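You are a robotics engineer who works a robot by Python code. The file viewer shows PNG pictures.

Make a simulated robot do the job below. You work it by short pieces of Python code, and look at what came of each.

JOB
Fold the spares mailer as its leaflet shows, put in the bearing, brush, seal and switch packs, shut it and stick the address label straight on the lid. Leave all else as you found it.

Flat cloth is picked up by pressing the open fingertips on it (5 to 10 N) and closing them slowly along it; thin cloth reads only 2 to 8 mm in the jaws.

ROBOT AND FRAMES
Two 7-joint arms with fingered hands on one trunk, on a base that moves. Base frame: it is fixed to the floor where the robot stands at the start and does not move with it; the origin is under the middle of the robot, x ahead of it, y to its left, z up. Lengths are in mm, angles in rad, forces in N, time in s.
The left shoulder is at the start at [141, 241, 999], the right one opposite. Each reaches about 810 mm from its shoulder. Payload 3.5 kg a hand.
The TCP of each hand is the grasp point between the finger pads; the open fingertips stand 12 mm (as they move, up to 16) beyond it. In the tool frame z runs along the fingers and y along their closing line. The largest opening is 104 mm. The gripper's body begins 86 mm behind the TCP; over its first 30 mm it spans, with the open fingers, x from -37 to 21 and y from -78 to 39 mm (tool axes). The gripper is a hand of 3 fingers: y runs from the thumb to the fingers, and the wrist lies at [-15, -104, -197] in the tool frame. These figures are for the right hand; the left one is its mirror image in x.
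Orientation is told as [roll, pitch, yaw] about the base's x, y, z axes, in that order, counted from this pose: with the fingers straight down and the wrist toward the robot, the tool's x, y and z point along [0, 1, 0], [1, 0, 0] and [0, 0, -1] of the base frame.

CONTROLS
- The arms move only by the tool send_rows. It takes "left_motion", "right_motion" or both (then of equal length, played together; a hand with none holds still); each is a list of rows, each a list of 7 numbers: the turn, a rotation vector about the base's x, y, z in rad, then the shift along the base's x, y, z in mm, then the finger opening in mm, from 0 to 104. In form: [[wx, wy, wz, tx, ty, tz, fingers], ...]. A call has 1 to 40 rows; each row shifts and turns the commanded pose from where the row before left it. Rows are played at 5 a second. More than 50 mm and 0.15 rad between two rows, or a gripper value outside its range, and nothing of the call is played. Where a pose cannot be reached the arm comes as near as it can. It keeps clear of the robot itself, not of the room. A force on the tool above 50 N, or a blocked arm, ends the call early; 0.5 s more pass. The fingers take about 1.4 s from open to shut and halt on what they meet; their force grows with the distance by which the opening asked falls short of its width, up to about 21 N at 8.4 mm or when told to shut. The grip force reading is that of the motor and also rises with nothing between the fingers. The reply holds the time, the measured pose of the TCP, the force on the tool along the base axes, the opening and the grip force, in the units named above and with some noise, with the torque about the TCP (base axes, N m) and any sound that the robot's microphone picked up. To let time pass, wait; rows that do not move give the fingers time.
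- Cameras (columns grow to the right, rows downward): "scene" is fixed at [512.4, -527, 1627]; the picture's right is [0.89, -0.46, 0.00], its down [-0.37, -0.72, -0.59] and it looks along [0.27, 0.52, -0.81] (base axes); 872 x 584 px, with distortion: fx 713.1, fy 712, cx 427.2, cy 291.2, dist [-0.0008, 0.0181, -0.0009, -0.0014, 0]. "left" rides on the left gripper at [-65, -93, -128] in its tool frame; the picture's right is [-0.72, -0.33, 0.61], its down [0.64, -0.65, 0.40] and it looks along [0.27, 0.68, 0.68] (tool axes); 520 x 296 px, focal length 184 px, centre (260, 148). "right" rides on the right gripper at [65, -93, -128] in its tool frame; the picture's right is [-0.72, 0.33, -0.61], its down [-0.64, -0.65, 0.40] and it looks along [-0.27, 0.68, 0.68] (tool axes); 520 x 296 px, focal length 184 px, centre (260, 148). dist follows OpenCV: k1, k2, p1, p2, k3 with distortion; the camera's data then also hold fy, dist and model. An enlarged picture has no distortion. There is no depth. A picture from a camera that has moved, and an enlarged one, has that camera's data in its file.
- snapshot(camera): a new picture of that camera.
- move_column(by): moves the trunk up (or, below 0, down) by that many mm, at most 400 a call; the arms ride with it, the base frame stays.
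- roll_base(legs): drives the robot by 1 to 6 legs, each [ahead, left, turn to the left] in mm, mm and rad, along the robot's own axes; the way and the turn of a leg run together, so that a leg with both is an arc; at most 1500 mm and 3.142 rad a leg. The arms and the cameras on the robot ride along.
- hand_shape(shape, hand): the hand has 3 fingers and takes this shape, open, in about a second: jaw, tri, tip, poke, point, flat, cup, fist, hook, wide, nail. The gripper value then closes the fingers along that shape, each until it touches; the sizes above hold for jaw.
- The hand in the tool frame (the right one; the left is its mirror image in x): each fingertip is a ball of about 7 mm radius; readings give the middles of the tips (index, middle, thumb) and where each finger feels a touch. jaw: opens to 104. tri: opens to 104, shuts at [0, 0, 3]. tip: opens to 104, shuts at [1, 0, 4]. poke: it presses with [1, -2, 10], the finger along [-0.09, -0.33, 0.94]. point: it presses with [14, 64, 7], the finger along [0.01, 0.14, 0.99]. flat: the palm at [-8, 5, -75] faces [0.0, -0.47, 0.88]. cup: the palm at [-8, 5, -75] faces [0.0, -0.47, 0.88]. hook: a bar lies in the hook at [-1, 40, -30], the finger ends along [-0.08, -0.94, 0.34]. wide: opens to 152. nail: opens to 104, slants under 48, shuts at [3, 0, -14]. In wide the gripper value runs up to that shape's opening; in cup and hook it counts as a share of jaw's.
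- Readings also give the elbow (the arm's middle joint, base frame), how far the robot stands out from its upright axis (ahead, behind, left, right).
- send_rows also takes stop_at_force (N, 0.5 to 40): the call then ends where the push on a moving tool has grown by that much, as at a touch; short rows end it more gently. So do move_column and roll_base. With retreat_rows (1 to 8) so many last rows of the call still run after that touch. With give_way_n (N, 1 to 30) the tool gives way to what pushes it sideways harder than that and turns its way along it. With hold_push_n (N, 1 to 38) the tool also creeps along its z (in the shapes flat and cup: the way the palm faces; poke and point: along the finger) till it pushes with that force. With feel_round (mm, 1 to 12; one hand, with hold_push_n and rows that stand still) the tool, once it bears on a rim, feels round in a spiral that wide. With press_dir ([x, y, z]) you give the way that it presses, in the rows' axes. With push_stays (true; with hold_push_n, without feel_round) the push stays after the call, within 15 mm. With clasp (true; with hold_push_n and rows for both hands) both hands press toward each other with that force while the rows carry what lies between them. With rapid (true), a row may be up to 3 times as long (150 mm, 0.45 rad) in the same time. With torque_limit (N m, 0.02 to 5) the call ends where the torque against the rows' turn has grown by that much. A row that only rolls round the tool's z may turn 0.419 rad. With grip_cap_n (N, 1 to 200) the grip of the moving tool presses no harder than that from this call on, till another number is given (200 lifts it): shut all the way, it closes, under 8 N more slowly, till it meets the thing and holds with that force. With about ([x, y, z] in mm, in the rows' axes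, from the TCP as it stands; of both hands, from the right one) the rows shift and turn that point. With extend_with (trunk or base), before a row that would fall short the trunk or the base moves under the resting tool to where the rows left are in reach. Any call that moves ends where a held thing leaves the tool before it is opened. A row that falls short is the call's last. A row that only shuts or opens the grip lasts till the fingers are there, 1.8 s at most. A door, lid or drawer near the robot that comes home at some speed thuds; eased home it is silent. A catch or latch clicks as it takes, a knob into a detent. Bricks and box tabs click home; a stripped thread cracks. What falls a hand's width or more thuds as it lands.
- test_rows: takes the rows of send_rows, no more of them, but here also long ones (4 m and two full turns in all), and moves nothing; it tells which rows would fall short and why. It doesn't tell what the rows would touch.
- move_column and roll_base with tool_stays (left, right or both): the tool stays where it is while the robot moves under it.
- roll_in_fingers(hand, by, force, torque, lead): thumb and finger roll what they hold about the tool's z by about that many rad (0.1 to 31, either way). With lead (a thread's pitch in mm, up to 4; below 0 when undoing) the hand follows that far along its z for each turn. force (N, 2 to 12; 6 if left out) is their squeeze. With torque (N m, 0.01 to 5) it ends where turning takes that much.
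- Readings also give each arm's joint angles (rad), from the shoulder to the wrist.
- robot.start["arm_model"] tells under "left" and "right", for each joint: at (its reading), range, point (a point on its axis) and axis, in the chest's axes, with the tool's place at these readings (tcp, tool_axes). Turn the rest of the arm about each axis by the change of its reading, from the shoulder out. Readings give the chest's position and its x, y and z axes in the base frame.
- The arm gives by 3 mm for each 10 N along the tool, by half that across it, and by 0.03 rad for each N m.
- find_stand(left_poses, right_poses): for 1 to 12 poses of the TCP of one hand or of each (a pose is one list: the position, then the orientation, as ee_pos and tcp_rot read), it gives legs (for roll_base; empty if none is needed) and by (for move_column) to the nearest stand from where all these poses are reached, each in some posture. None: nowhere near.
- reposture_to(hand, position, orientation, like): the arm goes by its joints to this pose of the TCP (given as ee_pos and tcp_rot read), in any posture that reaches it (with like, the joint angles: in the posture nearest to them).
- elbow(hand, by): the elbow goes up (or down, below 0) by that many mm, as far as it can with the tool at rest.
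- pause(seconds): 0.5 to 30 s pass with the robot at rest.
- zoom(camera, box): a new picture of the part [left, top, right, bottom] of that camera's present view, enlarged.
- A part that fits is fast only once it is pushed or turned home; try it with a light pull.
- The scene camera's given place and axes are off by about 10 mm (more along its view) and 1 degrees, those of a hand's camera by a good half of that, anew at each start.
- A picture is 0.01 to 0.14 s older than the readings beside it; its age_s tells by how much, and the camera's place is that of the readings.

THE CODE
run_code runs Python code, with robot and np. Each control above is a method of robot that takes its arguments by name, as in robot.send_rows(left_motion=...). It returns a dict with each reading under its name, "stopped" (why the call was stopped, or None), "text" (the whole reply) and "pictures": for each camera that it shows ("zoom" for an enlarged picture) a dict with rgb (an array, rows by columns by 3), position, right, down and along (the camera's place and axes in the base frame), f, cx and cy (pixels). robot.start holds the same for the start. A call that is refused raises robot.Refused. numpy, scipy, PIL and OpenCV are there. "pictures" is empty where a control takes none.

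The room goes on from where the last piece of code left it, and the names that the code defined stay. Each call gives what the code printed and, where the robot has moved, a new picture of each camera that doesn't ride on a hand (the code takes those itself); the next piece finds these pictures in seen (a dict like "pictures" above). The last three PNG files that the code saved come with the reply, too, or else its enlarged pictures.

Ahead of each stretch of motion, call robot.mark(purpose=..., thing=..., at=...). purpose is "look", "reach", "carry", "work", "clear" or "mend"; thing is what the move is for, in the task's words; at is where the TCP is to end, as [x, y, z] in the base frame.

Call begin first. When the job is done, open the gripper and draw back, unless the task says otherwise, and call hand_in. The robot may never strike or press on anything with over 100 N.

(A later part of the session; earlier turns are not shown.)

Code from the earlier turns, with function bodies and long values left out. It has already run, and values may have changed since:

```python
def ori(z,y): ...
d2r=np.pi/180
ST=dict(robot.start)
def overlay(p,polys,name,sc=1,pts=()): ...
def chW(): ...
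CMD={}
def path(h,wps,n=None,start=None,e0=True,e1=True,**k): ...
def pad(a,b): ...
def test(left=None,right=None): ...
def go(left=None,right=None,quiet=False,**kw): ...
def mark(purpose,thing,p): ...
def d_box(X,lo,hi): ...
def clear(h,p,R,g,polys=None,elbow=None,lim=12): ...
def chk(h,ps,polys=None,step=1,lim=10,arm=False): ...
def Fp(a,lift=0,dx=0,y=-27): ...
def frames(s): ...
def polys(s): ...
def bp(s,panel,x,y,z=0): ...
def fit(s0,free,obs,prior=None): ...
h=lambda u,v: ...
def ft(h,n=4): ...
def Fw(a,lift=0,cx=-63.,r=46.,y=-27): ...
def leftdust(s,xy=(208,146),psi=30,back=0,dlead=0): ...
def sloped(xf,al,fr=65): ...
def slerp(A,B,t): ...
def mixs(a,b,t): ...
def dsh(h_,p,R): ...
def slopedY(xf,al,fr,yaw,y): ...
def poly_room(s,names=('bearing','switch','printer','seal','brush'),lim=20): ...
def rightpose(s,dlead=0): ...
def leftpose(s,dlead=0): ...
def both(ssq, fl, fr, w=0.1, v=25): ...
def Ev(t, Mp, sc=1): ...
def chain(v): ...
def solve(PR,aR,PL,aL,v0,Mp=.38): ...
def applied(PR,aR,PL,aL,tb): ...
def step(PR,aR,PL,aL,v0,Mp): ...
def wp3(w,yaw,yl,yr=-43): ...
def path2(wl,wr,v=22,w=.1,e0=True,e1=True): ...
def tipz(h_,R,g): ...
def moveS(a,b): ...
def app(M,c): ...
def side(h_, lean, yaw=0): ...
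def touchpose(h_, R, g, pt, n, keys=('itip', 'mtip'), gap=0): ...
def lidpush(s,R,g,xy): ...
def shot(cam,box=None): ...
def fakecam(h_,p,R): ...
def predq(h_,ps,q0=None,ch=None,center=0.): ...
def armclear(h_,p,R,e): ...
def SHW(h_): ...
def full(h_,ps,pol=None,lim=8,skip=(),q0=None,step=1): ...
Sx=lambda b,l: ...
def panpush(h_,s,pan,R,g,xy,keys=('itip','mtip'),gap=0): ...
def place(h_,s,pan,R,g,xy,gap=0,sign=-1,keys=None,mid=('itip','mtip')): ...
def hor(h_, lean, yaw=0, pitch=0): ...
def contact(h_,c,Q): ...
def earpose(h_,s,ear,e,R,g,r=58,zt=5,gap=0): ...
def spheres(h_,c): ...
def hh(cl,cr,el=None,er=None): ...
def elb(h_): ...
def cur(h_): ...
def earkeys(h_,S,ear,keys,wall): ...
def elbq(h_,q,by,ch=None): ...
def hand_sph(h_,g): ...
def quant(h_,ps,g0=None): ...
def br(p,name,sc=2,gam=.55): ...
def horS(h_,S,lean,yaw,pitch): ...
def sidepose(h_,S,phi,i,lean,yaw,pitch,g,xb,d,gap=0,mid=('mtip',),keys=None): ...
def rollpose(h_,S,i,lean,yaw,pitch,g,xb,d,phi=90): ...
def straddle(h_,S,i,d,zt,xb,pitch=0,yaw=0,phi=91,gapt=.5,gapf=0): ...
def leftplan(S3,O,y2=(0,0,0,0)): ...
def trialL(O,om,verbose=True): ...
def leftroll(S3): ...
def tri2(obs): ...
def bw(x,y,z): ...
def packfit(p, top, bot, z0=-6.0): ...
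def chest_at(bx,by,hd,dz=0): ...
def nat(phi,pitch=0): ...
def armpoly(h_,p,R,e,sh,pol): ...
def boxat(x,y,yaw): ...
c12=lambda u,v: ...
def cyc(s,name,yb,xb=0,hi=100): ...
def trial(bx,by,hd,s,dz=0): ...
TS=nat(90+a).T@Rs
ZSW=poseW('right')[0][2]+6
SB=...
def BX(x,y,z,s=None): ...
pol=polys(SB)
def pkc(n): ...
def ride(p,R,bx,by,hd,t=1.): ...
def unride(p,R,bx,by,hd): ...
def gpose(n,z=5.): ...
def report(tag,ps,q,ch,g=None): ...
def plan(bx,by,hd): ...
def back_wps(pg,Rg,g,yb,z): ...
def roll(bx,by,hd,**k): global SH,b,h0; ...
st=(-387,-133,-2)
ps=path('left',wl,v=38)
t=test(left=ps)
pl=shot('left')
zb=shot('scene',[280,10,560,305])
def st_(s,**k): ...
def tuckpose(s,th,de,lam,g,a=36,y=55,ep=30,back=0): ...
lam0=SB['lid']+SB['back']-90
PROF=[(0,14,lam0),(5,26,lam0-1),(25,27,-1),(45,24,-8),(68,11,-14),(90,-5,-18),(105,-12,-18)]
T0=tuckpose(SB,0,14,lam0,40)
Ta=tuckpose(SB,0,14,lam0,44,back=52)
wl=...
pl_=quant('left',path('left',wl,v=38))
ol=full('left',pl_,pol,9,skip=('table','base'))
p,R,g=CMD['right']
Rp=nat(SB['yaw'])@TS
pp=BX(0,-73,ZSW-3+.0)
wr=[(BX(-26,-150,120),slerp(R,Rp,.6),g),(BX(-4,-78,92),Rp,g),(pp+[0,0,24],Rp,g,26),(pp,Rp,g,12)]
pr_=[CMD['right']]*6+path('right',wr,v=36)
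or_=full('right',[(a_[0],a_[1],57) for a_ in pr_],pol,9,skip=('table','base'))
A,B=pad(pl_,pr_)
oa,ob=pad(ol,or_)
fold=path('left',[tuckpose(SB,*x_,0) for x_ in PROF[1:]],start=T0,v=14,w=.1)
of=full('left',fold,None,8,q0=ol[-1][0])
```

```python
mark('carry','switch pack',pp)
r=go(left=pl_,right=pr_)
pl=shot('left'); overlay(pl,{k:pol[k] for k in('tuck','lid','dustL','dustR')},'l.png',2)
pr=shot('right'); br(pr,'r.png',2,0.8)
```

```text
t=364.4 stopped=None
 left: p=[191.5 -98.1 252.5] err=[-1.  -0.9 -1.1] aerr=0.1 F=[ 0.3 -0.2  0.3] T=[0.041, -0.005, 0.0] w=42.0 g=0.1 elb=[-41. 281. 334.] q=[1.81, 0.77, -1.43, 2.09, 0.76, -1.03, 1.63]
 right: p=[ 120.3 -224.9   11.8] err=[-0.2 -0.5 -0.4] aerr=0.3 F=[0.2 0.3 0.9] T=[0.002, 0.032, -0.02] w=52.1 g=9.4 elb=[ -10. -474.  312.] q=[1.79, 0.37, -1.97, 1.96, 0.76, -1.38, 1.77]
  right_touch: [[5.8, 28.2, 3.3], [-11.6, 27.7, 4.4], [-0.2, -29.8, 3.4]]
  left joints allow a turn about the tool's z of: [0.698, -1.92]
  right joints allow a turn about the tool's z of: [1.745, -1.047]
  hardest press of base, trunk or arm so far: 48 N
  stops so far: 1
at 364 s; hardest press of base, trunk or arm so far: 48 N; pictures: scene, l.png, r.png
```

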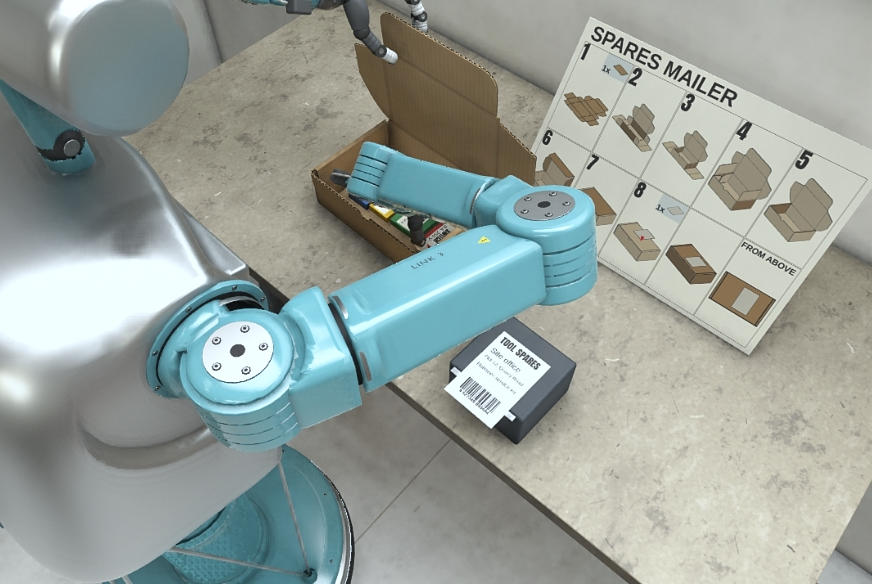

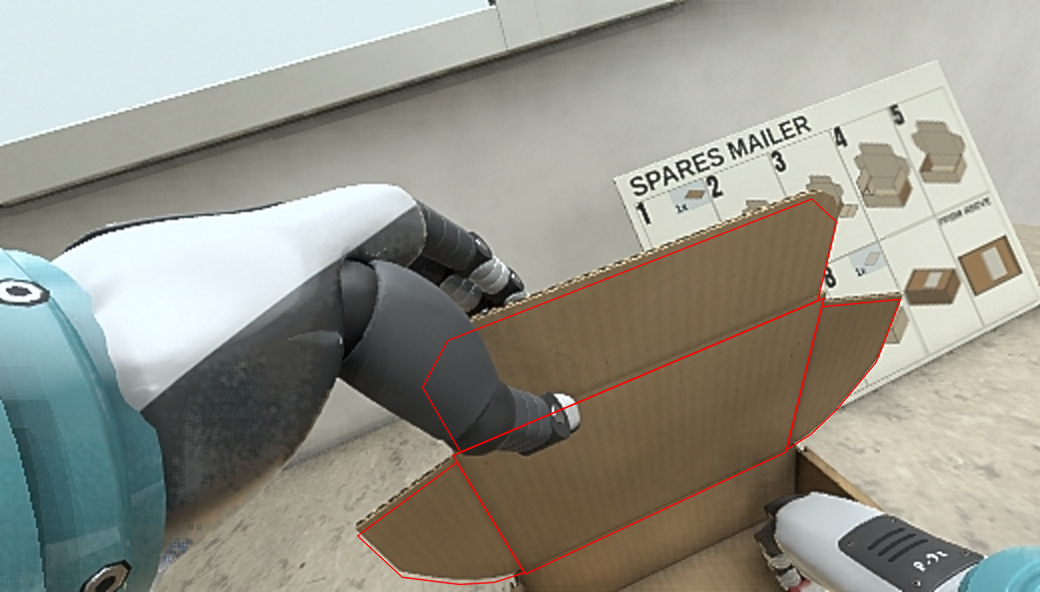

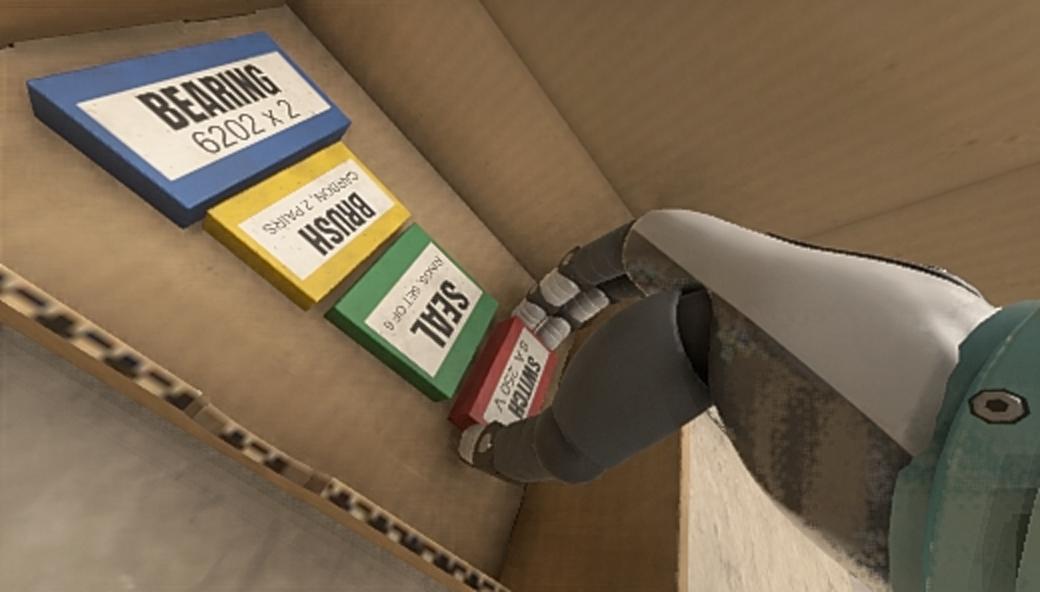

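```python
p,R,g=CMD['right']
ps=[(p,R,70),(p-[0,0,3],R,70),(p-[0,0,6.5],R,70),(p-[0,0,10],R,70),(p-[0,0,13.5],R,70)]
mark('work','spares mailer',p-[0,0,4])
r=go(right=ps)
p,R,g=CMD['left']
mark('work','tuck flap of the mailer',p)
r=go(left=[(p,R,0)],grip_cap_n=200)
print(ST['left_fingertips'])
pl=shot('left'); overlay(pl,{k:pol[k] for k in('tuck','lid','dustL','dustR')},'l.png',2)
```

```text
t=366.7 stopped=None
 left: p=[190.2 -98.5 252.4] err=[-2.3 -1.4 -1.2] aerr=0.1 F=[-0.7 -0.4 -0.6] T=[0.009, -0.004, -0.02] w=42.0 g=0.0 elb=[-42. 285. 333.] q=[1.81, 0.77, -1.43, 2.09, 0.76, -1.03, 1.63]
 right: p=[ 120.  -222.5    7.5] err=[-0.5  1.9  8.8] aerr=0.8 F=[-3.7 -2.2 19.3] T=[0.052, -0.278, -0.07] w=69.7 g=0.0 elb=[ -10. -473.  307.] q=[1.77, 0.37, -1.97, 1.94, 0.74, -1.38, 1.78]
  right_touch: [[8.7, 44.2, 11.1], -, [2.8, -48.9, 10.9]]
  right joints allow a turn about the tool's z of: [1.745, -1.047]
  hardest press of base, trunk or arm so far: 48 N
  stops so far: 1
t=369.5 stopped=None
 left: p=[192.  -97.7 253.3] err=[-0.5 -0.6 -0.3] aerr=0.3 F=[-0.3 -1.8 -0.5] T=[0.009, 0.05, 0.0] w=0.0 g=21.1 elb=[-40. 283. 334.] q=[1.81, 0.77, -1.43, 2.09, 0.77, -1.03, 1.63]
 right: p=[ 119.6 -222.3    7.6] err=[-0.9  2.2  8.9] aerr=0.8 F=[-2.3 -1.8 18.6] T=[0.064, 0.136, 0.04] w=71.8 g=0.1 elb=[  -9. -475.  311.] q=[1.77, 0.37, -1.97, 1.94, 0.74, -1.38, 1.77]
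  left_mean force: [0.16, -0.06, 0.14]
  left_touch: [[-6.5, -0.6, 3.3], [10.9, -2.7, 2.4], [0.1, -4.8, 4.4]]
  right_mean force: [-1.89, -3.52, 18.46]
  right_touch: [[10.1, 45.7, 10.4], -, [3.0, -49.7, 11.4]]
  left joints allow a turn about the tool's z of: [0.698, -1.92]
  hardest press of base, trunk or arm so far: 48 N
  stops so far: 1
[[-6.2, 3.4, 4.6], [11.2, 1.6, 2.8], [-0.7, -10.0, 3.8]]
at 369 s; hardest press of base, trunk or arm so far: 48 N; pictures: scene, l.png
```

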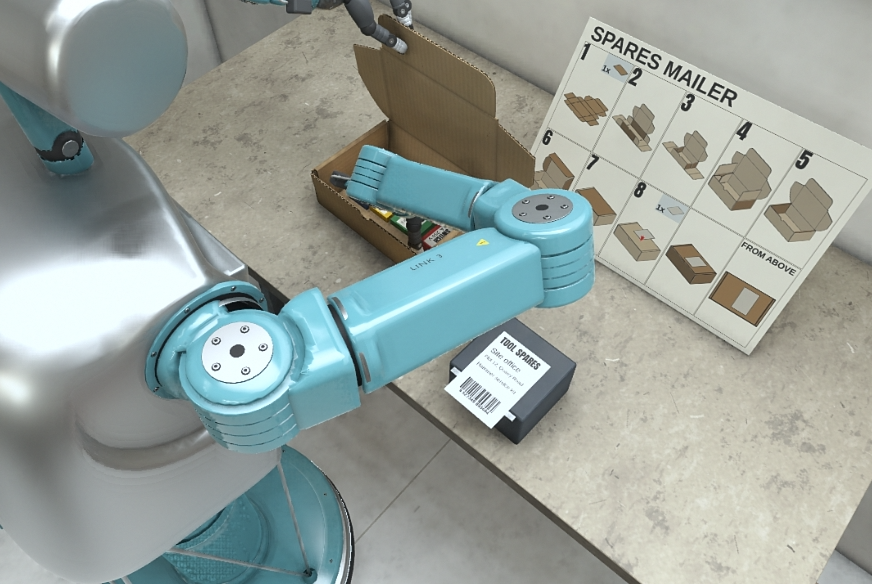

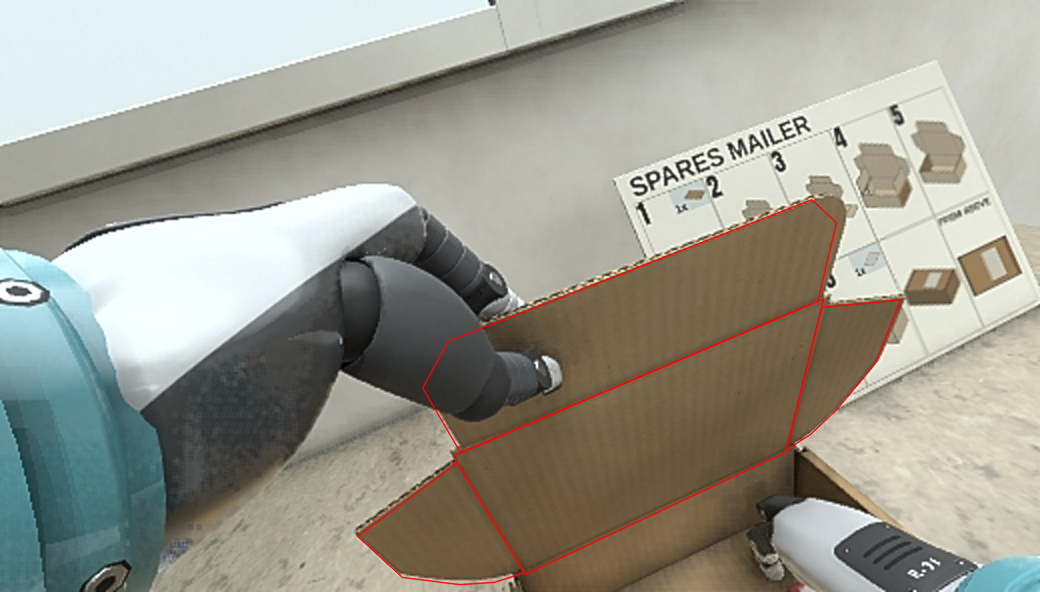

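```python
def tuckpose(s,th,de,lam,g,a=36,y=55,ep=30,back=0):
    s1=st_(s,lam=lam,tuck=th);P=bp(s1,'tuck',297+a,y);Rt=frames(st_(s,lam=lam,tuck=th+de))['tuck'][:3,:3]
    R=Rt@ori([-np.cos(ep*d2r),-np.sin(ep*d2r),0],[0,0,-1]);return (P-R[:,2]*(3.5+back)+R[:,1]*2.5,R,g)
PROF=[(0,14,lam0),(5,28,lam0),(25,30,1),(45,26,-7),(68,12,-14),(90,-4,-18),(105,-11,-18)]
ps=path('left',[tuckpose(SB,*x_,0) for x_ in PROF[1:4]],v=14,w=.1)
mark('work','tuck flap of the mailer',tuckpose(SB,*PROF[-1],0)[0])
r=go(left=ps,stop_at_force=18)
print(ST['left_fingertips'])
pl=shot('left');s1=st_(SB,lam=-7,tuck=45);overlay(pl,{k:polys(s1)[k] for k in('tuck','lid','dustL','dustR')},'l.png',2)
zb=shot('scene',[280,0,560,290]); overlay(zb,polys(s1),'b.png')
```

```text
t=372.2 stopped=None
 left: p=[202.1 -97.3 245.7] err=[-2.2  0.3 -0.6] aerr=0.8 F=[-3.6 -1.6 -0.5] T=[0.057, 0.418, -0.08] w=0.0 g=20.5 elb=[-65. 290. 237.] q=[1.37, 0.8, -1.46, 2.17, -0.62, -0.94, 1.97]
 right: p=[ 120.9 -221.5    7.5] err=[0.4 3.  8.8] aerr=0.8 F=[ 0.5 -0.5 17. ] T=[0.112, 0.257, 0.09] w=69.6 g=0.1 elb=[ -10. -471.  315.] q=[1.78, 0.36, -1.98, 1.94, 0.75, -1.36, 1.78]
  left_touch: [[-9.2, 5.8, -19.2], [10.6, -5.0, 2.7], [-1.0, -6.0, 3.4]]
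  right_touch: [[10.5, 46.4, 10.7], -, [4.0, -47.7, 11.2]]
  left joints allow a turn about the tool's z of: [0.873, -2.094]
  hardest press of base, trunk or arm so far: 48 N
  stops so far: 1
[[-6.2, 3.4, 4.6], [12.0, 0.1, 3.3], [-0.5, -11.6, 3.0]]
at 372 s; hardest press of base, trunk or arm so far: 48 N; pictures: scene, l.png, b.png
```

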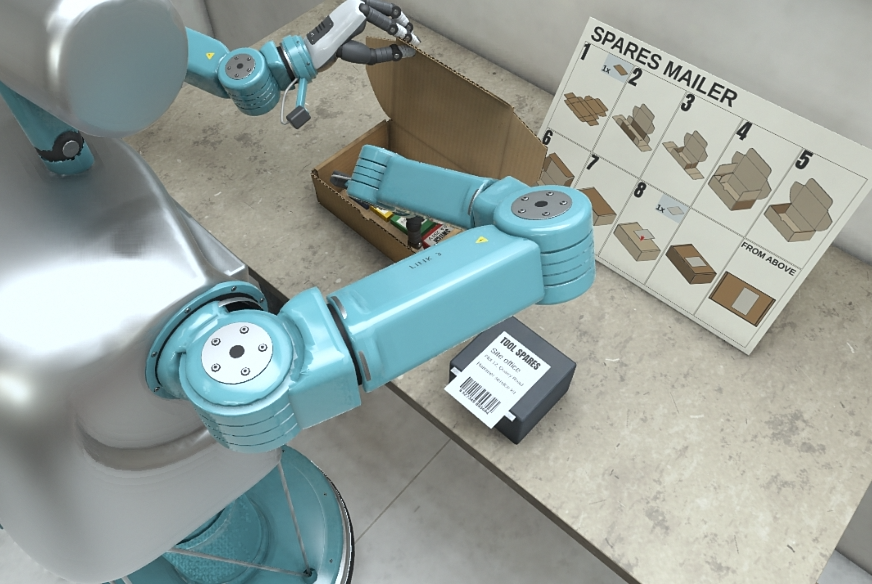

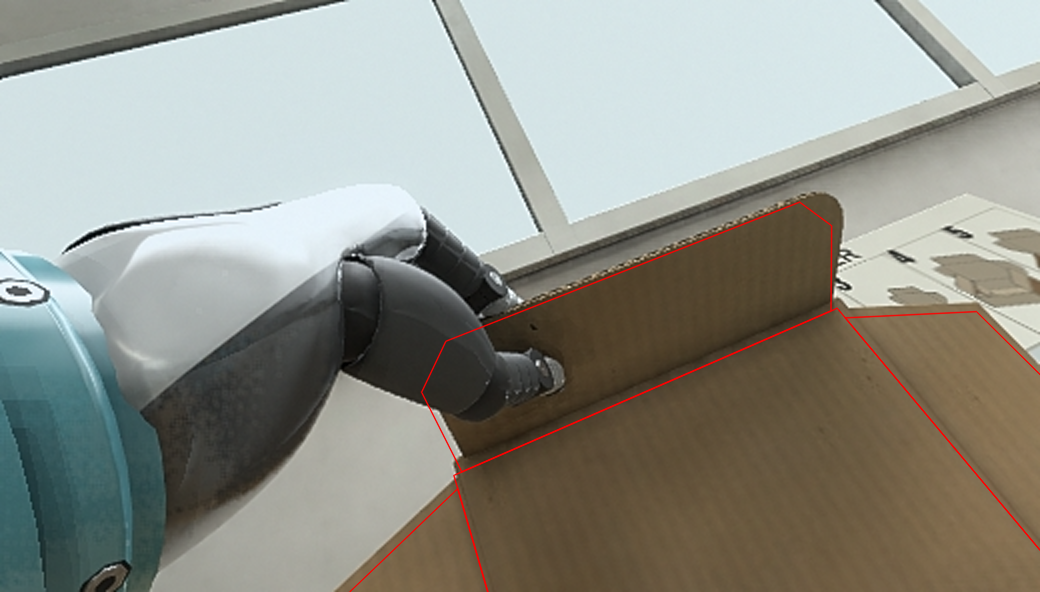

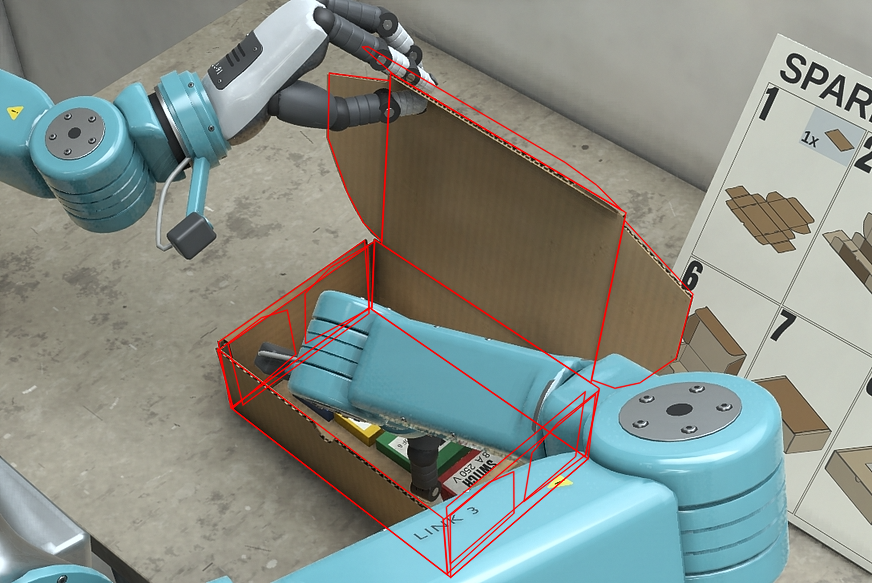

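```python
PROF2=[(68,12,-14),(88,-3,-18),(102,-10,-18)]
ps=path('left',[tuckpose(SB,*x_,0) for x_ in PROF2],v=14,w=.1,e0=False)
o=predq('left',ps);print([hh(a_,cur('right'),x_[1],elb('right')) for a_,x_ in zip(ps,o)][-1])
r=go(left=ps,stop_at_force=18)
pl=shot('left');s1=st_(SB,lam=-18,tuck=102);overlay(pl,{k:polys(s1)[k] for k in('tuck','lid','dustL','dustR')},'l.png',2)
zb=shot('scene',[280,0,560,290]); overlay(zb,polys(s1),'b.png')
```

```text
(26, 'cam', 'cam')
t=374.4 stopped=None
 left: p=[217.  -97.9 220.4] err=[-0.9  0.2  5.2] aerr=1.0 F=[ 0.2 -1.9  8.1] T=[-0.063, -0.104, 0.03] w=0.0 g=21.1 elb=[-71. 276. 198.] q=[1.21, 0.74, -1.44, 1.97, -1.1, -0.89, 2.19]
 right: p=[ 121.  -221.6    7.6] err=[0.5 2.8 8.9] aerr=0.8 F=[ 1.3 -2.2 17.7] T=[0.129, 0.11, 0.03] w=69.7 g=0.0 elb=[ -11. -473.  313.] q=[1.78, 0.36, -1.98, 1.94, 0.75, -1.36, 1.78]
  left_touch: [[-7.0, -0.3, 3.4], [10.4, 0.1, 4.6], [-0.7, -3.0, 2.4]]
  right_touch: [[9.6, 46.0, 11.3], -, [4.7, -48.4, 10.6]]
  left joints allow a turn about the tool's z of: [2.618, -2.967]
  hardest press of base, trunk or arm so far: 48 N
  stops so far: 1
at 374 s; hardest press of base, trunk or arm so far: 48 N; pictures: scene, l.png, b.png
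```

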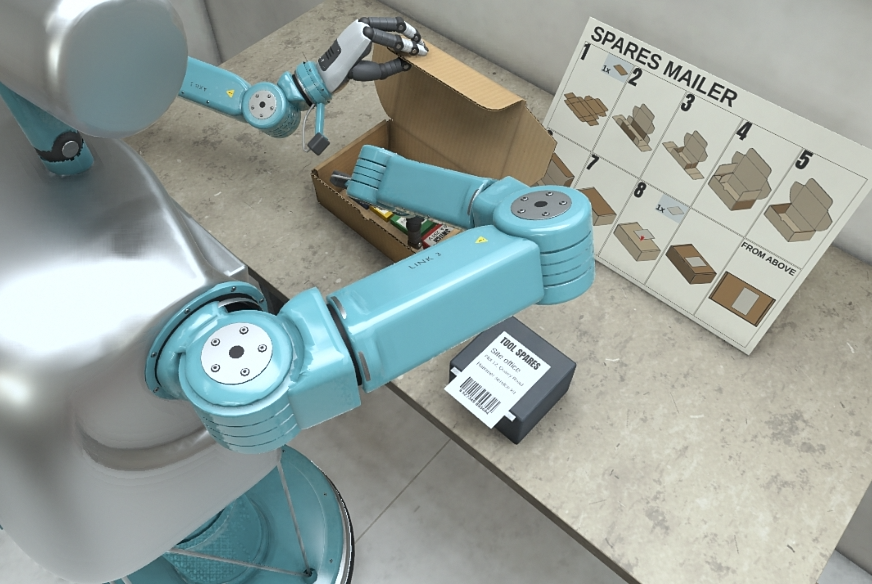

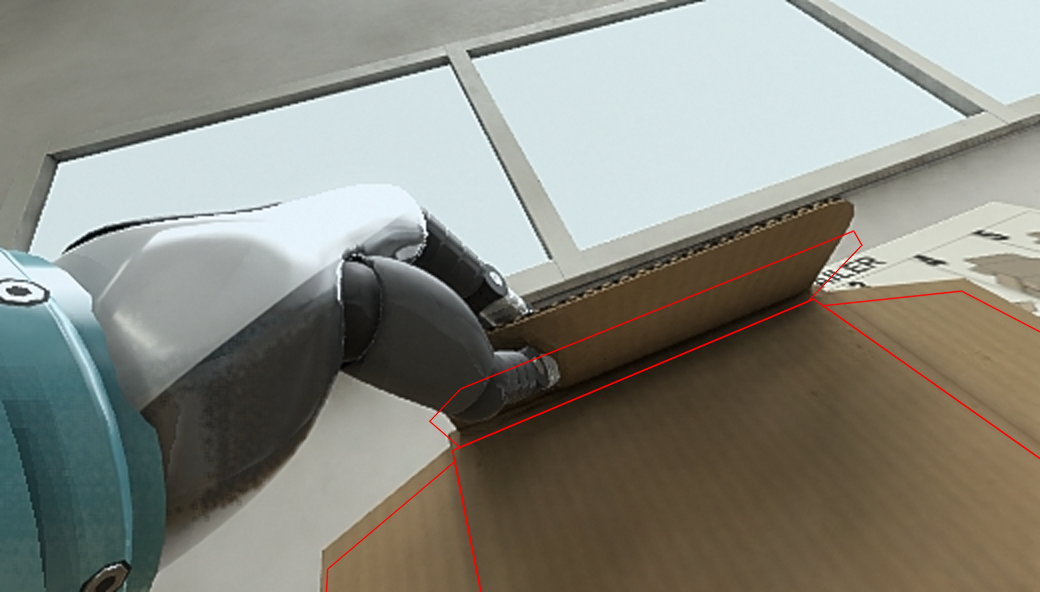

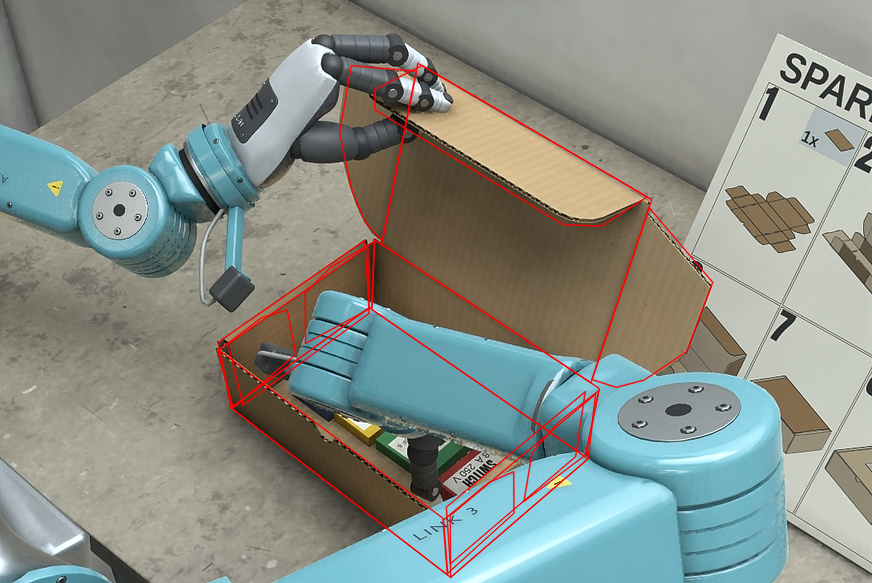

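```python
def dustpose(h_,s,th,de,lam,g,u=95,r=36,ep=35,back=0,ep0=35):
    n='L' if h_=='left' else 'R';sg=1 if h_=='left' else -1
    F1=frames(st_(s,lam=lam,**{'d'+n:th}))['dust'+n];P=(F1@[148+u,sg*(109+r),0,1])[:3];Rt=frames(st_(s,lam=lam,**{'d'+n:th+de}))['dust'+n][:3,:3]
    R=Rt@ori([-np.sin(ep*d2r),-sg*np.cos(ep*d2r),0],[0,0,1])
    return (P-R[:,2]*3.5+R[:,1]*2+F1[:3,:3]@np.array([np.sin(ep0*d2r),sg*np.cos(ep0*d2r),0])*back,R,g)
s2=st_(SB,lam=-3,tuck=42);pol2=polys(s2)
Tend=tuckpose(SB,113,-14,-19,0)
pre={k:dustpose(k,SB,0,30,-3,60,back=62) for k in('left','right')}
print({k:(pre[k][0].round(),dsh(k,*pre[k][:2]),dsh(k,*dustpose(k,SB,8,24,-3,0)[:2])) for k in pre})
p,R,g=Tend;zt_=R[:,2]
Rm=nat(SB['yaw'])@np.eye(3)
midL=dustpose('left',SB,0,85,-3,60)[1]
wl=[(p+R[:,1]*7,R,26),(p+R[:,1]*16-zt_*30,R,44),(p+R[:,1]*20-zt_*85,slerp(R,midL,.12),52),(BX(20,190,228),slerp(R,midL,.8),60),(BX(62,215,208),slerp(midL,pre['left'][1],.55),60),pre['left']]
pl_=quant('left',path('left',wl,start=Tend,v=32),0)
q1=predq('left',[Tend]*2)[-1][0];ol=full('left',pl_,pol2,9,skip=('table','base'),q0=q1);print([dsh('left',a_[0],a_[1]) for a_ in pl_]);print(np.array([x_[0] for x_ in ol]).round(1)[::2])
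p,R,g=CMD['right'];midR=dustpose('right',SB,0,85,-3,60)[1]
wr=[(p+[0,0,30],R,70,20),(BX(-6,-80,100),R,66),(BX(-6,-150,150),slerp(R,midR,.4),60),(BX(22,-205,185),slerp(R,midR,.9),60),(BX(62,-215,202),slerp(midR,pre['right'][1],.55),60),pre['right']]
pr_=[CMD['right']]*5+quant('right',path('right',wr,v=32));or_=full('right',pr_,pol2,9,skip=('table','base'));print([dsh('right',a_[0],a_[1]) for a_ in pr_]);print(np.array([x_[0] for x_ in or_]).round(1)[5::2])
A,B=pad(pl_,pr_);oa,ob=pad(ol,or_);print([hh(a_,b_,x_[1],y_[1])[0] for a_,b_,x_,y_ in zip(A,B,oa,ob)])
DP=[(8,24,-3),(30,21,-3),(60,19,-2),(85,16,0),(100,14,2)]
for k,o_ in(('left',ol),('right',or_)):
    fold=path(k,[dustpose(k,SB,*x_,0) for x_ in DP]+[dustpose(k,SB,98,14,l_,0,ep=e_) for l_,e_ in((15,38),(30,44),(43,50))],start=pre[k],v=20,w=.12);of=full(k,fold,None,12,q0=o_[-1][0])
    print([dsh(k,a_[0],a_[1]) for a_ in fold]);print(np.array([x_[0] for x_ in of]).round(1)[::3],[x_[1].round().tolist() for x_ in of][::4])
for x_,e_ in[((60,19,-2),35),((100,14,2),35),((98,14,30),44),((98,14,43),50)]:
    c=[dustpose(k,SB,*x_,3,ep=e_) for k in('left','right')];print(x_,hh(c[0],c[1],None,None),[c_ for c_ in clear('right',*c[1],polys(st_(SB,lam=x_[2],tuck=45,dR=x_[0])),None,25) if c_[2]!='dustR'][:6])
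```

```text
{'left': (array([219.,  43., 199.]), 543, 520), 'right': (array([ 205., -352.,  199.]), 540, 517)}
left 25 rows; arm clearance (90, 'table') at 0 joint margin 0.0 end elbow [-27. 254. 379.] q [2.1, 0.6, -2.3, 0.9, 0.0, 1.5, 0.2]
   0 [221. -98. 208.] 7 [(-9, 'middle', 'tuck'), (-8, 'index', 'tuck'), (-5, 'ttip', 'lid'), (-3, 'itip', 'lid')]
   1 [221. -98. 212.] 20 [(-9, 'index', 'tuck'), (-9, 'middle', 'tuck'), (-5, 'ttip', 'lid'), (1, 'thumb', 'lid')]
   2 [215. -94. 220.] 34 [(-9, 'index', 'tuck'), (-6, 'ttip', 'lid'), (-5, 'middle', 'tuck')]
   3 [192. -79. 230.] 45 [(-7, 'index', 'tuck'), (2, 'itip', 'tuck'), (3, 'middle', 'tuck'), (8, 'mtip', 'tuck')]
   4 [161. -62. 238.] 49 [(-1, 'mtip', 'tuck'), (2, 'itip', 'tuck')]
[389, 387, 377, 350, 313, 299, 294, 289, 286, 284, 283, 285, 289, 296, 306, 323, 346, 374, 402, 428, 450, 474, 501, 529, 543]
[[ 1.2  0.7 -1.5  1.9 -1.3 -0.9  2.3]
 [ 1.2  0.7 -1.5  1.9 -1.3 -0.9  2.3]
 [ 1.2  1.  -1.5  2.2 -1.2 -0.9  2.1]
 [ 1.3  1.1 -1.5  2.3 -1.1 -0.7  2. ]
 [ 1.5  1.3 -1.5  2.3 -0.9 -0.4  1.8]
 [ 1.8  1.3 -1.8  2.3 -0.5 -0.3  1.3]
 [ 2.3  1.3 -2.3  2.3 -0.  -0.2  0.9]
 [ 2.6  1.2 -2.6  2.2  0.   0.   0.8]
 [ 2.6  1.2 -2.5  2.1 -0.   0.3  0.7]
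 [ 2.5  1.1 -2.5  1.8 -0.   0.6  0.6]
 [ 2.4  1.  -2.4  1.6 -0.1  0.9  0.4]
 [ 2.2  0.8 -2.3  1.3 -0.   1.2  0.3]
 [ 2.1  0.6 -2.3  0.9  0.   1.5  0.2]]
right 34 rows; arm clearance (87, 'leaflet3') at 33 joint margin 0.0 end elbow [ -54. -548.  385.] q [2.1, 0.6, -2.3, 1.0, 0.1, 1.5, 0.2]
[377, 377, 377, 377, 377, 375, 369, 359, 349, 344, 333, 318, 303, 289, 277, 267, 261, 256, 255, 257, 263, 272, 285, 300, 319, 342, 367, 394, 421, 447, 473, 500, 527, 540]
[[ 1.8  0.4 -2.   1.9  0.8 -1.4  1.8]
 [ 1.9  0.4 -1.9  2.   0.9 -1.4  1.7]
 [ 2.   0.5 -1.9  2.1  1.  -1.5  1.7]
 [ 2.1  0.5 -1.9  2.2  0.9 -1.4  1.5]
 [ 2.1  0.7 -1.9  2.3  0.8 -1.3  1.3]
 [ 2.2  0.8 -2.   2.4  0.7 -1.2  1.1]
 [ 2.2  1.  -2.1  2.4  0.6 -1.   0.9]
 [ 2.3  1.1 -2.2  2.4  0.5 -0.8  0.6]
 [ 2.4  1.2 -2.3  2.4  0.6 -0.5  0.3]
 [ 2.6  1.1 -2.6  2.3  0.9 -0.2 -0.1]
 [ 3.   1.  -2.6  2.2  0.5  0.2  0.2]
 [ 2.6  1.  -2.6  1.9 -0.   0.6  0.5]
 [ 2.4  0.9 -2.5  1.6  0.   0.9  0.4]
 [ 2.2  0.8 -2.4  1.3  0.1  1.2  0.2]
 [ 2.1  0.6 -2.3  1.   0.1  1.5  0.2]]
[26, 27, 30, 44, 76, 100, 118, 138, 137, 141, 157, 181, 208, 222, 234, 247, 260, 275, 290, 300, 307, 313, 316, 317, 319, 322, 325, 328, 331, 334, 333, 331, 327, 325]
left 22 rows; arm clearance (87, 'table') at 21 joint margin 0.09 end elbow [  1. 204. 309.] q [1.8, 0.4, -2.5, 2.3, -0.6, -1.7, 0.9]
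[541, 536, 531, 525, 519, 498, 468, 440, 414, 389, 365, 344, 325, 310, 300, 296, 296, 284, 268, 265, 275, 284]
[[ 2.1  0.6 -2.2  1.   0.   1.5  0.2]
 [ 2.   0.6 -2.2  1.1  0.   1.3  0.2]
 [ 2.2  0.8 -2.3  1.5  0.   0.9  0.3]
 [ 2.3  0.9 -2.4  1.9  0.1  0.3  0.4]
 [ 2.4  0.8 -2.4  2.2  0.2 -0.3  0.6]
 [ 2.3  0.6 -2.3  2.3  0.3 -0.9  0.7]
 [ 2.1  0.5 -2.3  2.4 -0.1 -1.4  0.9]
 [ 1.8  0.4 -2.5  2.3 -0.6 -1.7  0.9]] [[-26.0, 252.0, 377.0], [-26.0, 252.0, 375.0], [-78.0, 308.0, 407.0], [-81.0, 302.0, 425.0], [-28.0, 228.0, 427.0], [-0.0, 209.0, 324.0]]
right 22 rows; arm clearance (46, 'printer') at 21 joint margin 0.12 end elbow [ -24. -505.  300.] q [1.8, 0.5, -2.4, 2.3, -0.6, -1.7, 0.9]
[537, 532, 527, 522, 516, 495, 465, 437, 411, 386, 362, 341, 323, 309, 299, 295, 296, 284, 268, 265, 275, 284]
[[ 2.1  0.6 -2.3  1.   0.1  1.5  0.2]
 [ 2.1  0.6 -2.3  1.1  0.1  1.3  0.2]
 [ 2.2  0.7 -2.4  1.5  0.1  0.9  0.3]
 [ 2.3  0.8 -2.4  1.9  0.1  0.3  0.4]
 [ 2.3  0.8 -2.4  2.2  0.2 -0.3  0.5]
 [ 2.2  0.6 -2.2  2.3  0.3 -0.9  0.7]
 [ 2.   0.5 -2.3  2.4 -0.1 -1.4  0.8]
 [ 1.8  0.5 -2.4  2.3 -0.6 -1.7  0.9]] [[-53.0, -546.0, 384.0], [-51.0, -545.0, 382.0], [-106.0, -595.0, 414.0], [-109.0, -595.0, 420.0], [-50.0, -526.0, 416.0], [-25.0, -510.0, 316.0]]
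(60, 19, -2) (177, 'middle', 'middle') [(19, 'mtip', 'lid'), (25, 'middle', 'lid')]
(100, 14, 2) (67, 'index', 'index') [(15, 'middle', 'lid'), (16, 'mtip', 'lid')]
(98, 14, 30) (78, 'index', 'index') [(15, 'middle', 'lid'), (15, 'mtip', 'lid')]
(98, 14, 43) (83, 'index', 'index') [(14, 'middle', 'lid'), (15, 'mtip', 'lid'), (19, 'middle', 'tuck'), (19, 'palm', 'tuck')]
at 374 s; hardest press of base, trunk or arm so far: 48 N; pictures: none, as the robot has not moved
```

```python
def transit(lam=-3):
    pre={k:dustpose(k,SB,0,32,lam,60,back=60) for k in('left','right')}
    M={k:dustpose(k,SB,0,72,lam,60,ep=52)[1] for k in pre}
    p,R,g=Tend;zt_=R[:,2]
    wl=[(p+R[:,1]*9-zt_*3,R,26),(p+R[:,1]*22-zt_*34,R,44),(p+R[:,1]*26-zt_*78+[0,20,0],slerp(R,M['left'],.15),52),(BX(42,205,236),slerp(R,M['left'],.62),60),(BX(78,232,215),M['left'],60),pre['left']]
    pl_=quant('left',path('left',wl,start=Tend,v=32),0)
    p,R,g=CMD['right']
    wr=[(p+[0,0,30],R,70,20),(BX(-4,-80,100),R,66),(BX(6,-165,135),slerp(R,M['right'],.33),60),(BX(45,-228,170),slerp(R,M['right'],.72),60),(BX(78,-236,195),M['right'],60),pre['right']]
    return pl_,quant('right',path('right',wr,v=32)),pre
pl_,pr_,pre=transit()
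ol=full('left',pl_[4:],pol2,9,skip=('table','base'),q0=q1);or_=full('right',pr_,pol2,9,skip=('table','base'))
for k,ps,o_ in(('left',pl_,ol),('right',pr_,or_)):
    print([dsh(k,a_[0],a_[1]) for a_ in ps]);print(np.array([x_[0] for x_ in o_]).round(1)[::3])
    fold=path(k,[dustpose(k,SB,*x_,0) for x_ in DP]+[dustpose(k,SB,98,14,l_,0,ep=e_) for l_,e_ in((15,38),(30,44),(43,50))],start=pre[k],v=20,w=.12)
    print(test(**{k:([Tend] if k=='left' else [])+ps}));print(test(**{k:([Tend] if k=='left' else [])+ps+fold}))
```

```text
left 22 rows; arm clearance (112, 'tray') at 0 joint margin 0.0 end elbow [-28. 235. 416.] q [2.2, 0.5, -2.6, 1.0, -2.8, -1.5, 3.0]
   0 [170. -56. 243.] 48 [(-2, 'itip', 'tuck'), (5, 'mtip', 'tuck'), (9, 'index', 'tuck')]
right 28 rows; arm clearance (92, 'leaflet3') at 27 joint margin 0.19 end elbow [ -65. -573.  324.] q [1.8, 0.8, -1.6, 1.0, 2.7, -1.5, -2.7]
[388, 385, 372, 345, 320, 310, 314, 322, 332, 345, 358, 370, 382, 394, 407, 420, 433, 446, 457, 467, 477, 488, 500, 514, 529, 537]
[[ 1.2  1.  -1.5  2.2 -1.2 -0.8  2.2]
 [ 1.4  1.2 -1.4  2.2 -1.5 -0.4  2.6]
 [ 2.5  1.2 -2.5  2.  -2.2 -0.5  3. ]
 [ 3.   1.1 -2.6  2.1 -2.5 -0.5  3. ]
 [ 3.   0.8 -2.6  2.  -2.6 -0.6  3. ]
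 [ 3.   0.7 -2.6  1.9 -2.7 -0.8  3. ]
 [ 2.5  0.6 -2.6  1.4 -2.8 -1.1  3. ]
 [ 2.2  0.5 -2.6  1.  -2.8 -1.5  3. ]]
left hand would fall short: row 12, 13, 14, 15, 16, 17, 18, 19, 20, 21, 22, 23, 24, 25, 26 (row 12: joint 3, 7 at its end (1 is at the shoulder); short by 13.0 mm and 0.105 rad; another posture of the arm reaches the last pose; with extend_with the robot looks for a place from which the rows are in reach)
left fingertips at the last pose, as now bent (base frame): [[824.0, 352.0, 976.0], [833.0, 345.0, 990.0], [834.0, 360.0, 983.0]]
every row is in reach
left fingertips at the last pose, as now bent (base frame): [[773.0, 230.0, 893.0], [774.0, 235.0, 909.0], [764.0, 240.0, 897.0]]
[375, 368, 359, 350, 345, 333, 319, 307, 300, 297, 298, 304, 315, 328, 344, 359, 375, 394, 413, 432, 446, 458, 471, 484, 497, 511, 526, 533]
[[ 1.8  0.4 -2.   1.9  0.8 -1.4  1.8]
 [ 2.   0.4 -1.9  2.1  1.  -1.5  1.7]
 [ 2.   0.6 -1.9  2.2  0.9 -1.3  1.4]
 [ 2.1  0.9 -2.   2.3  0.8 -1.   1. ]
 [ 2.2  1.1 -2.1  2.2  1.1 -0.7  0.3]
 [ 2.3  1.1 -2.1  2.   1.7 -0.5 -0.7]
 [ 2.1  1.1 -1.9  1.8  2.2 -0.7 -1.4]
 [ 2.   1.  -1.8  1.5  2.4 -1.  -1.9]
 [ 1.9  0.9 -1.7  1.3  2.6 -1.3 -2.3]
 [ 1.8  0.8 -1.6  1.   2.7 -1.5 -2.7]]
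every row is in reach
right fingertips at the last pose, as now bent (base frame): [[916.0, -4.0, 980.0], [919.0, 5.0, 993.0], [1000.0, -20.0, 981.0]]
every row is in reach
right fingertips at the last pose, as now bent (base frame): [[836.0, 85.0, 904.0], [839.0, 81.0, 920.0], [840.0, 2.0, 888.0]]
at 374 s; hardest press of base, trunk or arm so far: 48 N; pictures: scene
```

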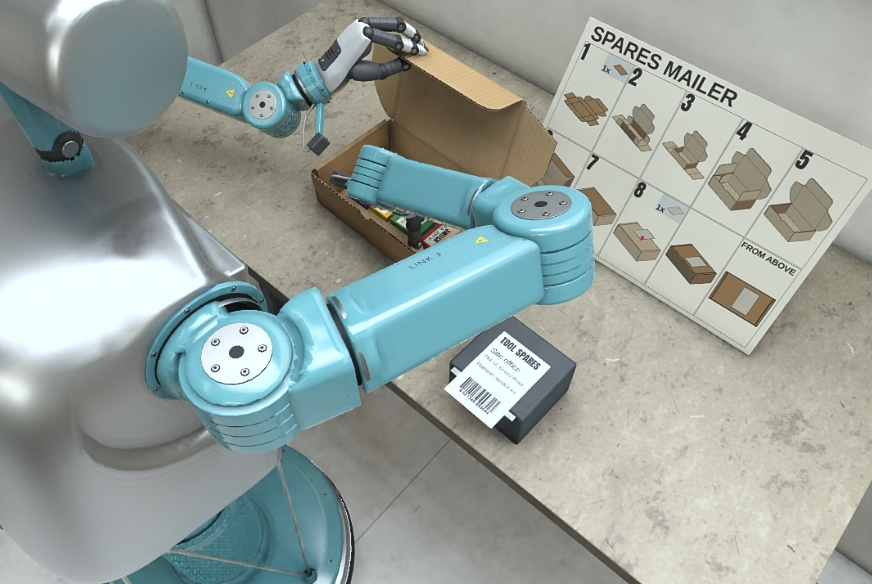

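```python
def transit(lam=-3):
    pre={k:dustpose(k,SB,0,34,lam,60,back=58,ep=38) for k in('left','right')}
    M={k:dustpose(k,SB,0,72,lam,60,ep=55)[1] for k in pre}
    p,R,g=Tend;zt_=R[:,2];Ru=slerp(T0[1],M['left'],.25)
    wl=[(p+R[:,1]*9-zt_*3,R,26),(p+R[:,1]*24-zt_*30,slerp(R,Ru,.08),44),(BX(28,112,258),slerp(R,Ru,.38),52),(BX(30,175,228),Ru,60),(BX(56,222,205),slerp(Ru,M['left'],.6),60),(BX(80,234,198),M['left'],60),pre['left']]
    pl_=quant('left',path('left',wl,start=Tend,v=32,w=.13),0)
    p,R,g=CMD['right']
    wr=[(p+[0,0,30],R,70,20),(BX(-4,-80,100),R,66),(BX(6,-165,135),slerp(R,M['right'],.33),60),(BX(45,-228,170),slerp(R,M['right'],.72),60),(BX(80,-234,192),M['right'],60),pre['right']]
    return pl_,quant('right',path('right',wr,v=32,w=.13)),pre
pl_,pr_,pre=transit()
ol=full('left',pl_,pol2,9,skip=('table','base'),q0=q1);or_=full('right',pr_,pol2,9,skip=('table','base'))
for k,ps,o_ in(('left',pl_,ol),('right',pr_,or_)):
    print([dsh(k,a_[0],a_[1]) for a_ in ps]);print(np.array([x_[0] for x_ in o_]).round(1)[::3],o_[-1][1])
    fold=path(k,[dustpose(k,SB,*x_,0,ep=40) for x_ in DP]+[dustpose(k,SB,98,14,l_,0,ep=e_) for l_,e_ in((15,42),(30,46),(43,50))],start=pre[k],v=20,w=.12)
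    of=full(k,fold,None,12,q0=o_[-1][0]);print(np.array([x_[0] for x_ in of]).round(1)[::3],[x_[1].round().tolist() for x_ in of][::4])
    print(test(**{k:([Tend] if k=='left' else [])+ps}));print(test(**{k:([Tend] if k=='left' else [])+ps+fold}))
```

```text
left 30 rows; arm clearance (90, 'table') at 0 joint margin 0.14 end elbow [-37. 277. 320.] q [1.8, 0.7, -1.5, 1.0, 2.6, -1.5, -2.6]
   0 [220. -98. 209.] 7 [(-9, 'index', 'tuck'), (-9, 'middle', 'tuck'), (-6, 'ttip', 'lid'), (-3, 'itip', 'lid')]
   1 [219. -97. 214.] 20 [(-9, 'index', 'tuck'), (-8, 'middle', 'tuck'), (-7, 'ttip', 'lid'), (3, 'thumb', 'lid')]
   2 [213. -93. 224.] 34 [(-8, 'index', 'tuck'), (-3, 'ttip', 'lid'), (-1, 'middle', 'tuck'), (7, 'ttip', 'tuck')]
   3 [195. -79. 239.] 45 [(-1, 'index', 'tuck')]
   4 [171. -61. 251.] 48 [(5, 'itip', 'tuck')]
right 27 rows; arm clearance (97, 'leaflet3') at 26 joint margin 0.23 end elbow [ -66. -574.  326.] q [1.8, 0.8, -1.6, 1.1, 2.6, -1.5, -2.6]
[388, 385, 371, 335, 295, 270, 270, 278, 291, 308, 322, 331, 342, 355, 367, 380, 392, 405, 416, 428, 438, 448, 457, 465, 473, 483, 496, 510, 525, 533]
[[ 1.2  0.7 -1.5  1.9 -1.3 -0.9  2.3]
 [ 1.2  0.9 -1.4  2.1 -1.  -0.9  2.1]
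 [ 1.6  1.2 -1.5  2.4 -0.2 -0.6  1.8]
 [ 2.1  1.2 -1.9  2.2  0.8 -0.4  1.1]
 [ 2.3  1.2 -2.1  2.1  1.5 -0.4  0.4]
 [ 2.1  1.2 -1.9  1.9  2.1 -0.5 -0.6]
 [ 2.   1.1 -1.8  1.7  2.3 -0.7 -1.2]
 [ 2.   1.  -1.7  1.6  2.3 -0.9 -1.6]
 [ 1.9  1.  -1.6  1.4  2.4 -1.1 -1.9]
 [ 1.8  0.8 -1.5  1.2  2.5 -1.4 -2.4]] [-37.  277.4 320.1]
left 23 rows; arm clearance (87, 'table') at 22 joint margin 0.11 end elbow [-52. 271. 226.] q [1.4, 0.7, -2.0, 2.3, -0.8, -1.4, 0.6]
[[ 1.8  0.7 -1.5  1.   2.6 -1.5 -2.6]
 [ 1.7  0.7 -1.5  1.1  2.6 -1.4 -2.6]
 [ 1.7  0.8 -1.5  1.4  2.5 -1.1 -2.3]
 [ 1.9  1.  -1.7  1.8  2.2 -0.6 -1.9]
 [ 2.1  0.9 -2.1  2.1  1.1 -0.3 -0.4]
 [ 1.9  0.8 -1.8  2.2  0.5 -0.9  0.2]
 [ 1.8  0.7 -1.8  2.4  0.1 -1.2  0.5]
 [ 1.5  0.7 -2.   2.4 -0.7 -1.4  0.6]] [[-34.0, 273.0, 318.0], [-26.0, 261.0, 308.0], [-77.0, 323.0, 323.0], [-83.0, 321.0, 382.0], [-35.0, 273.0, 338.0], [-43.0, 275.0, 261.0]]
every row is in reach
left fingertips at the last pose, as now bent (base frame): [[825.0, 350.0, 976.0], [834.0, 343.0, 988.0], [834.0, 358.0, 982.0]]
every row is in reach
left fingertips at the last pose, as now bent (base frame): [[773.0, 230.0, 893.0], [773.0, 235.0, 909.0], [764.0, 240.0, 896.0]]
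[375, 369, 359, 351, 345, 333, 320, 309, 303, 300, 302, 310, 322, 337, 354, 371, 389, 410, 431, 449, 462, 474, 486, 498, 511, 523, 529]
[[ 1.8  0.4 -2.   1.9  0.8 -1.4  1.8]
 [ 2.   0.4 -1.9  2.   1.  -1.5  1.7]
 [ 2.   0.6 -1.9  2.2  0.9 -1.3  1.4]
 [ 2.1  0.9 -2.   2.3  0.9 -1.   1. ]
 [ 2.2  1.1 -2.1  2.2  1.2 -0.7  0.3]
 [ 2.2  1.1 -2.   2.   1.8 -0.6 -0.8]
 [ 2.1  1.1 -1.8  1.7  2.3 -0.9 -1.5]
 [ 2.   1.  -1.7  1.4  2.4 -1.1 -2. ]
 [ 1.8  0.8 -1.6  1.2  2.6 -1.4 -2.4]] [ -65.9 -573.7  325.6]
right 23 rows; arm clearance (54, 'printer') at 22 joint margin 0.0 end elbow [  -6. -456.  339.] q [1.9, 0.3, -2.6, 2.3, 2.6, 1.8, -2.0]
[[ 1.8  0.7 -1.6  1.1  2.6 -1.5 -2.6]
 [ 1.7  0.7 -1.6  1.1  2.6 -1.4 -2.6]
 [ 1.8  0.8 -1.6  1.4  2.6 -1.1 -2.4]
 [ 1.9  1.  -1.8  1.8  2.3 -0.6 -1.9]
 [ 2.6  0.6 -2.6  2.1  2.2  0.3 -1.2]
 [ 2.7  0.2 -2.6  2.3  2.9  0.7 -1.6]
 [ 2.7 -0.  -2.6  2.5  2.9  1.2 -1.4]
 [ 2.   0.3 -2.6  2.4  2.7  1.8 -2. ]] [[-62.0, -569.0, 324.0], [-53.0, -557.0, 314.0], [-107.0, -614.0, 332.0], [-110.0, -531.0, 507.0], [-112.0, -376.0, 563.0], [-17.0, -444.0, 416.0]]
every row is in reach
right fingertips at the last pose, as now bent (base frame): [[916.0, -2.0, 979.0], [920.0, 9.0, 992.0], [1000.0, -20.0, 980.0]]
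every row is in reach
right fingertips at the last pose, as now bent (base frame): [[835.0, 85.0, 904.0], [838.0, 81.0, 920.0], [840.0, 2.0, 888.0]]
at 374 s; hardest press of base, trunk or arm so far: 48 N; pictures: scene
```

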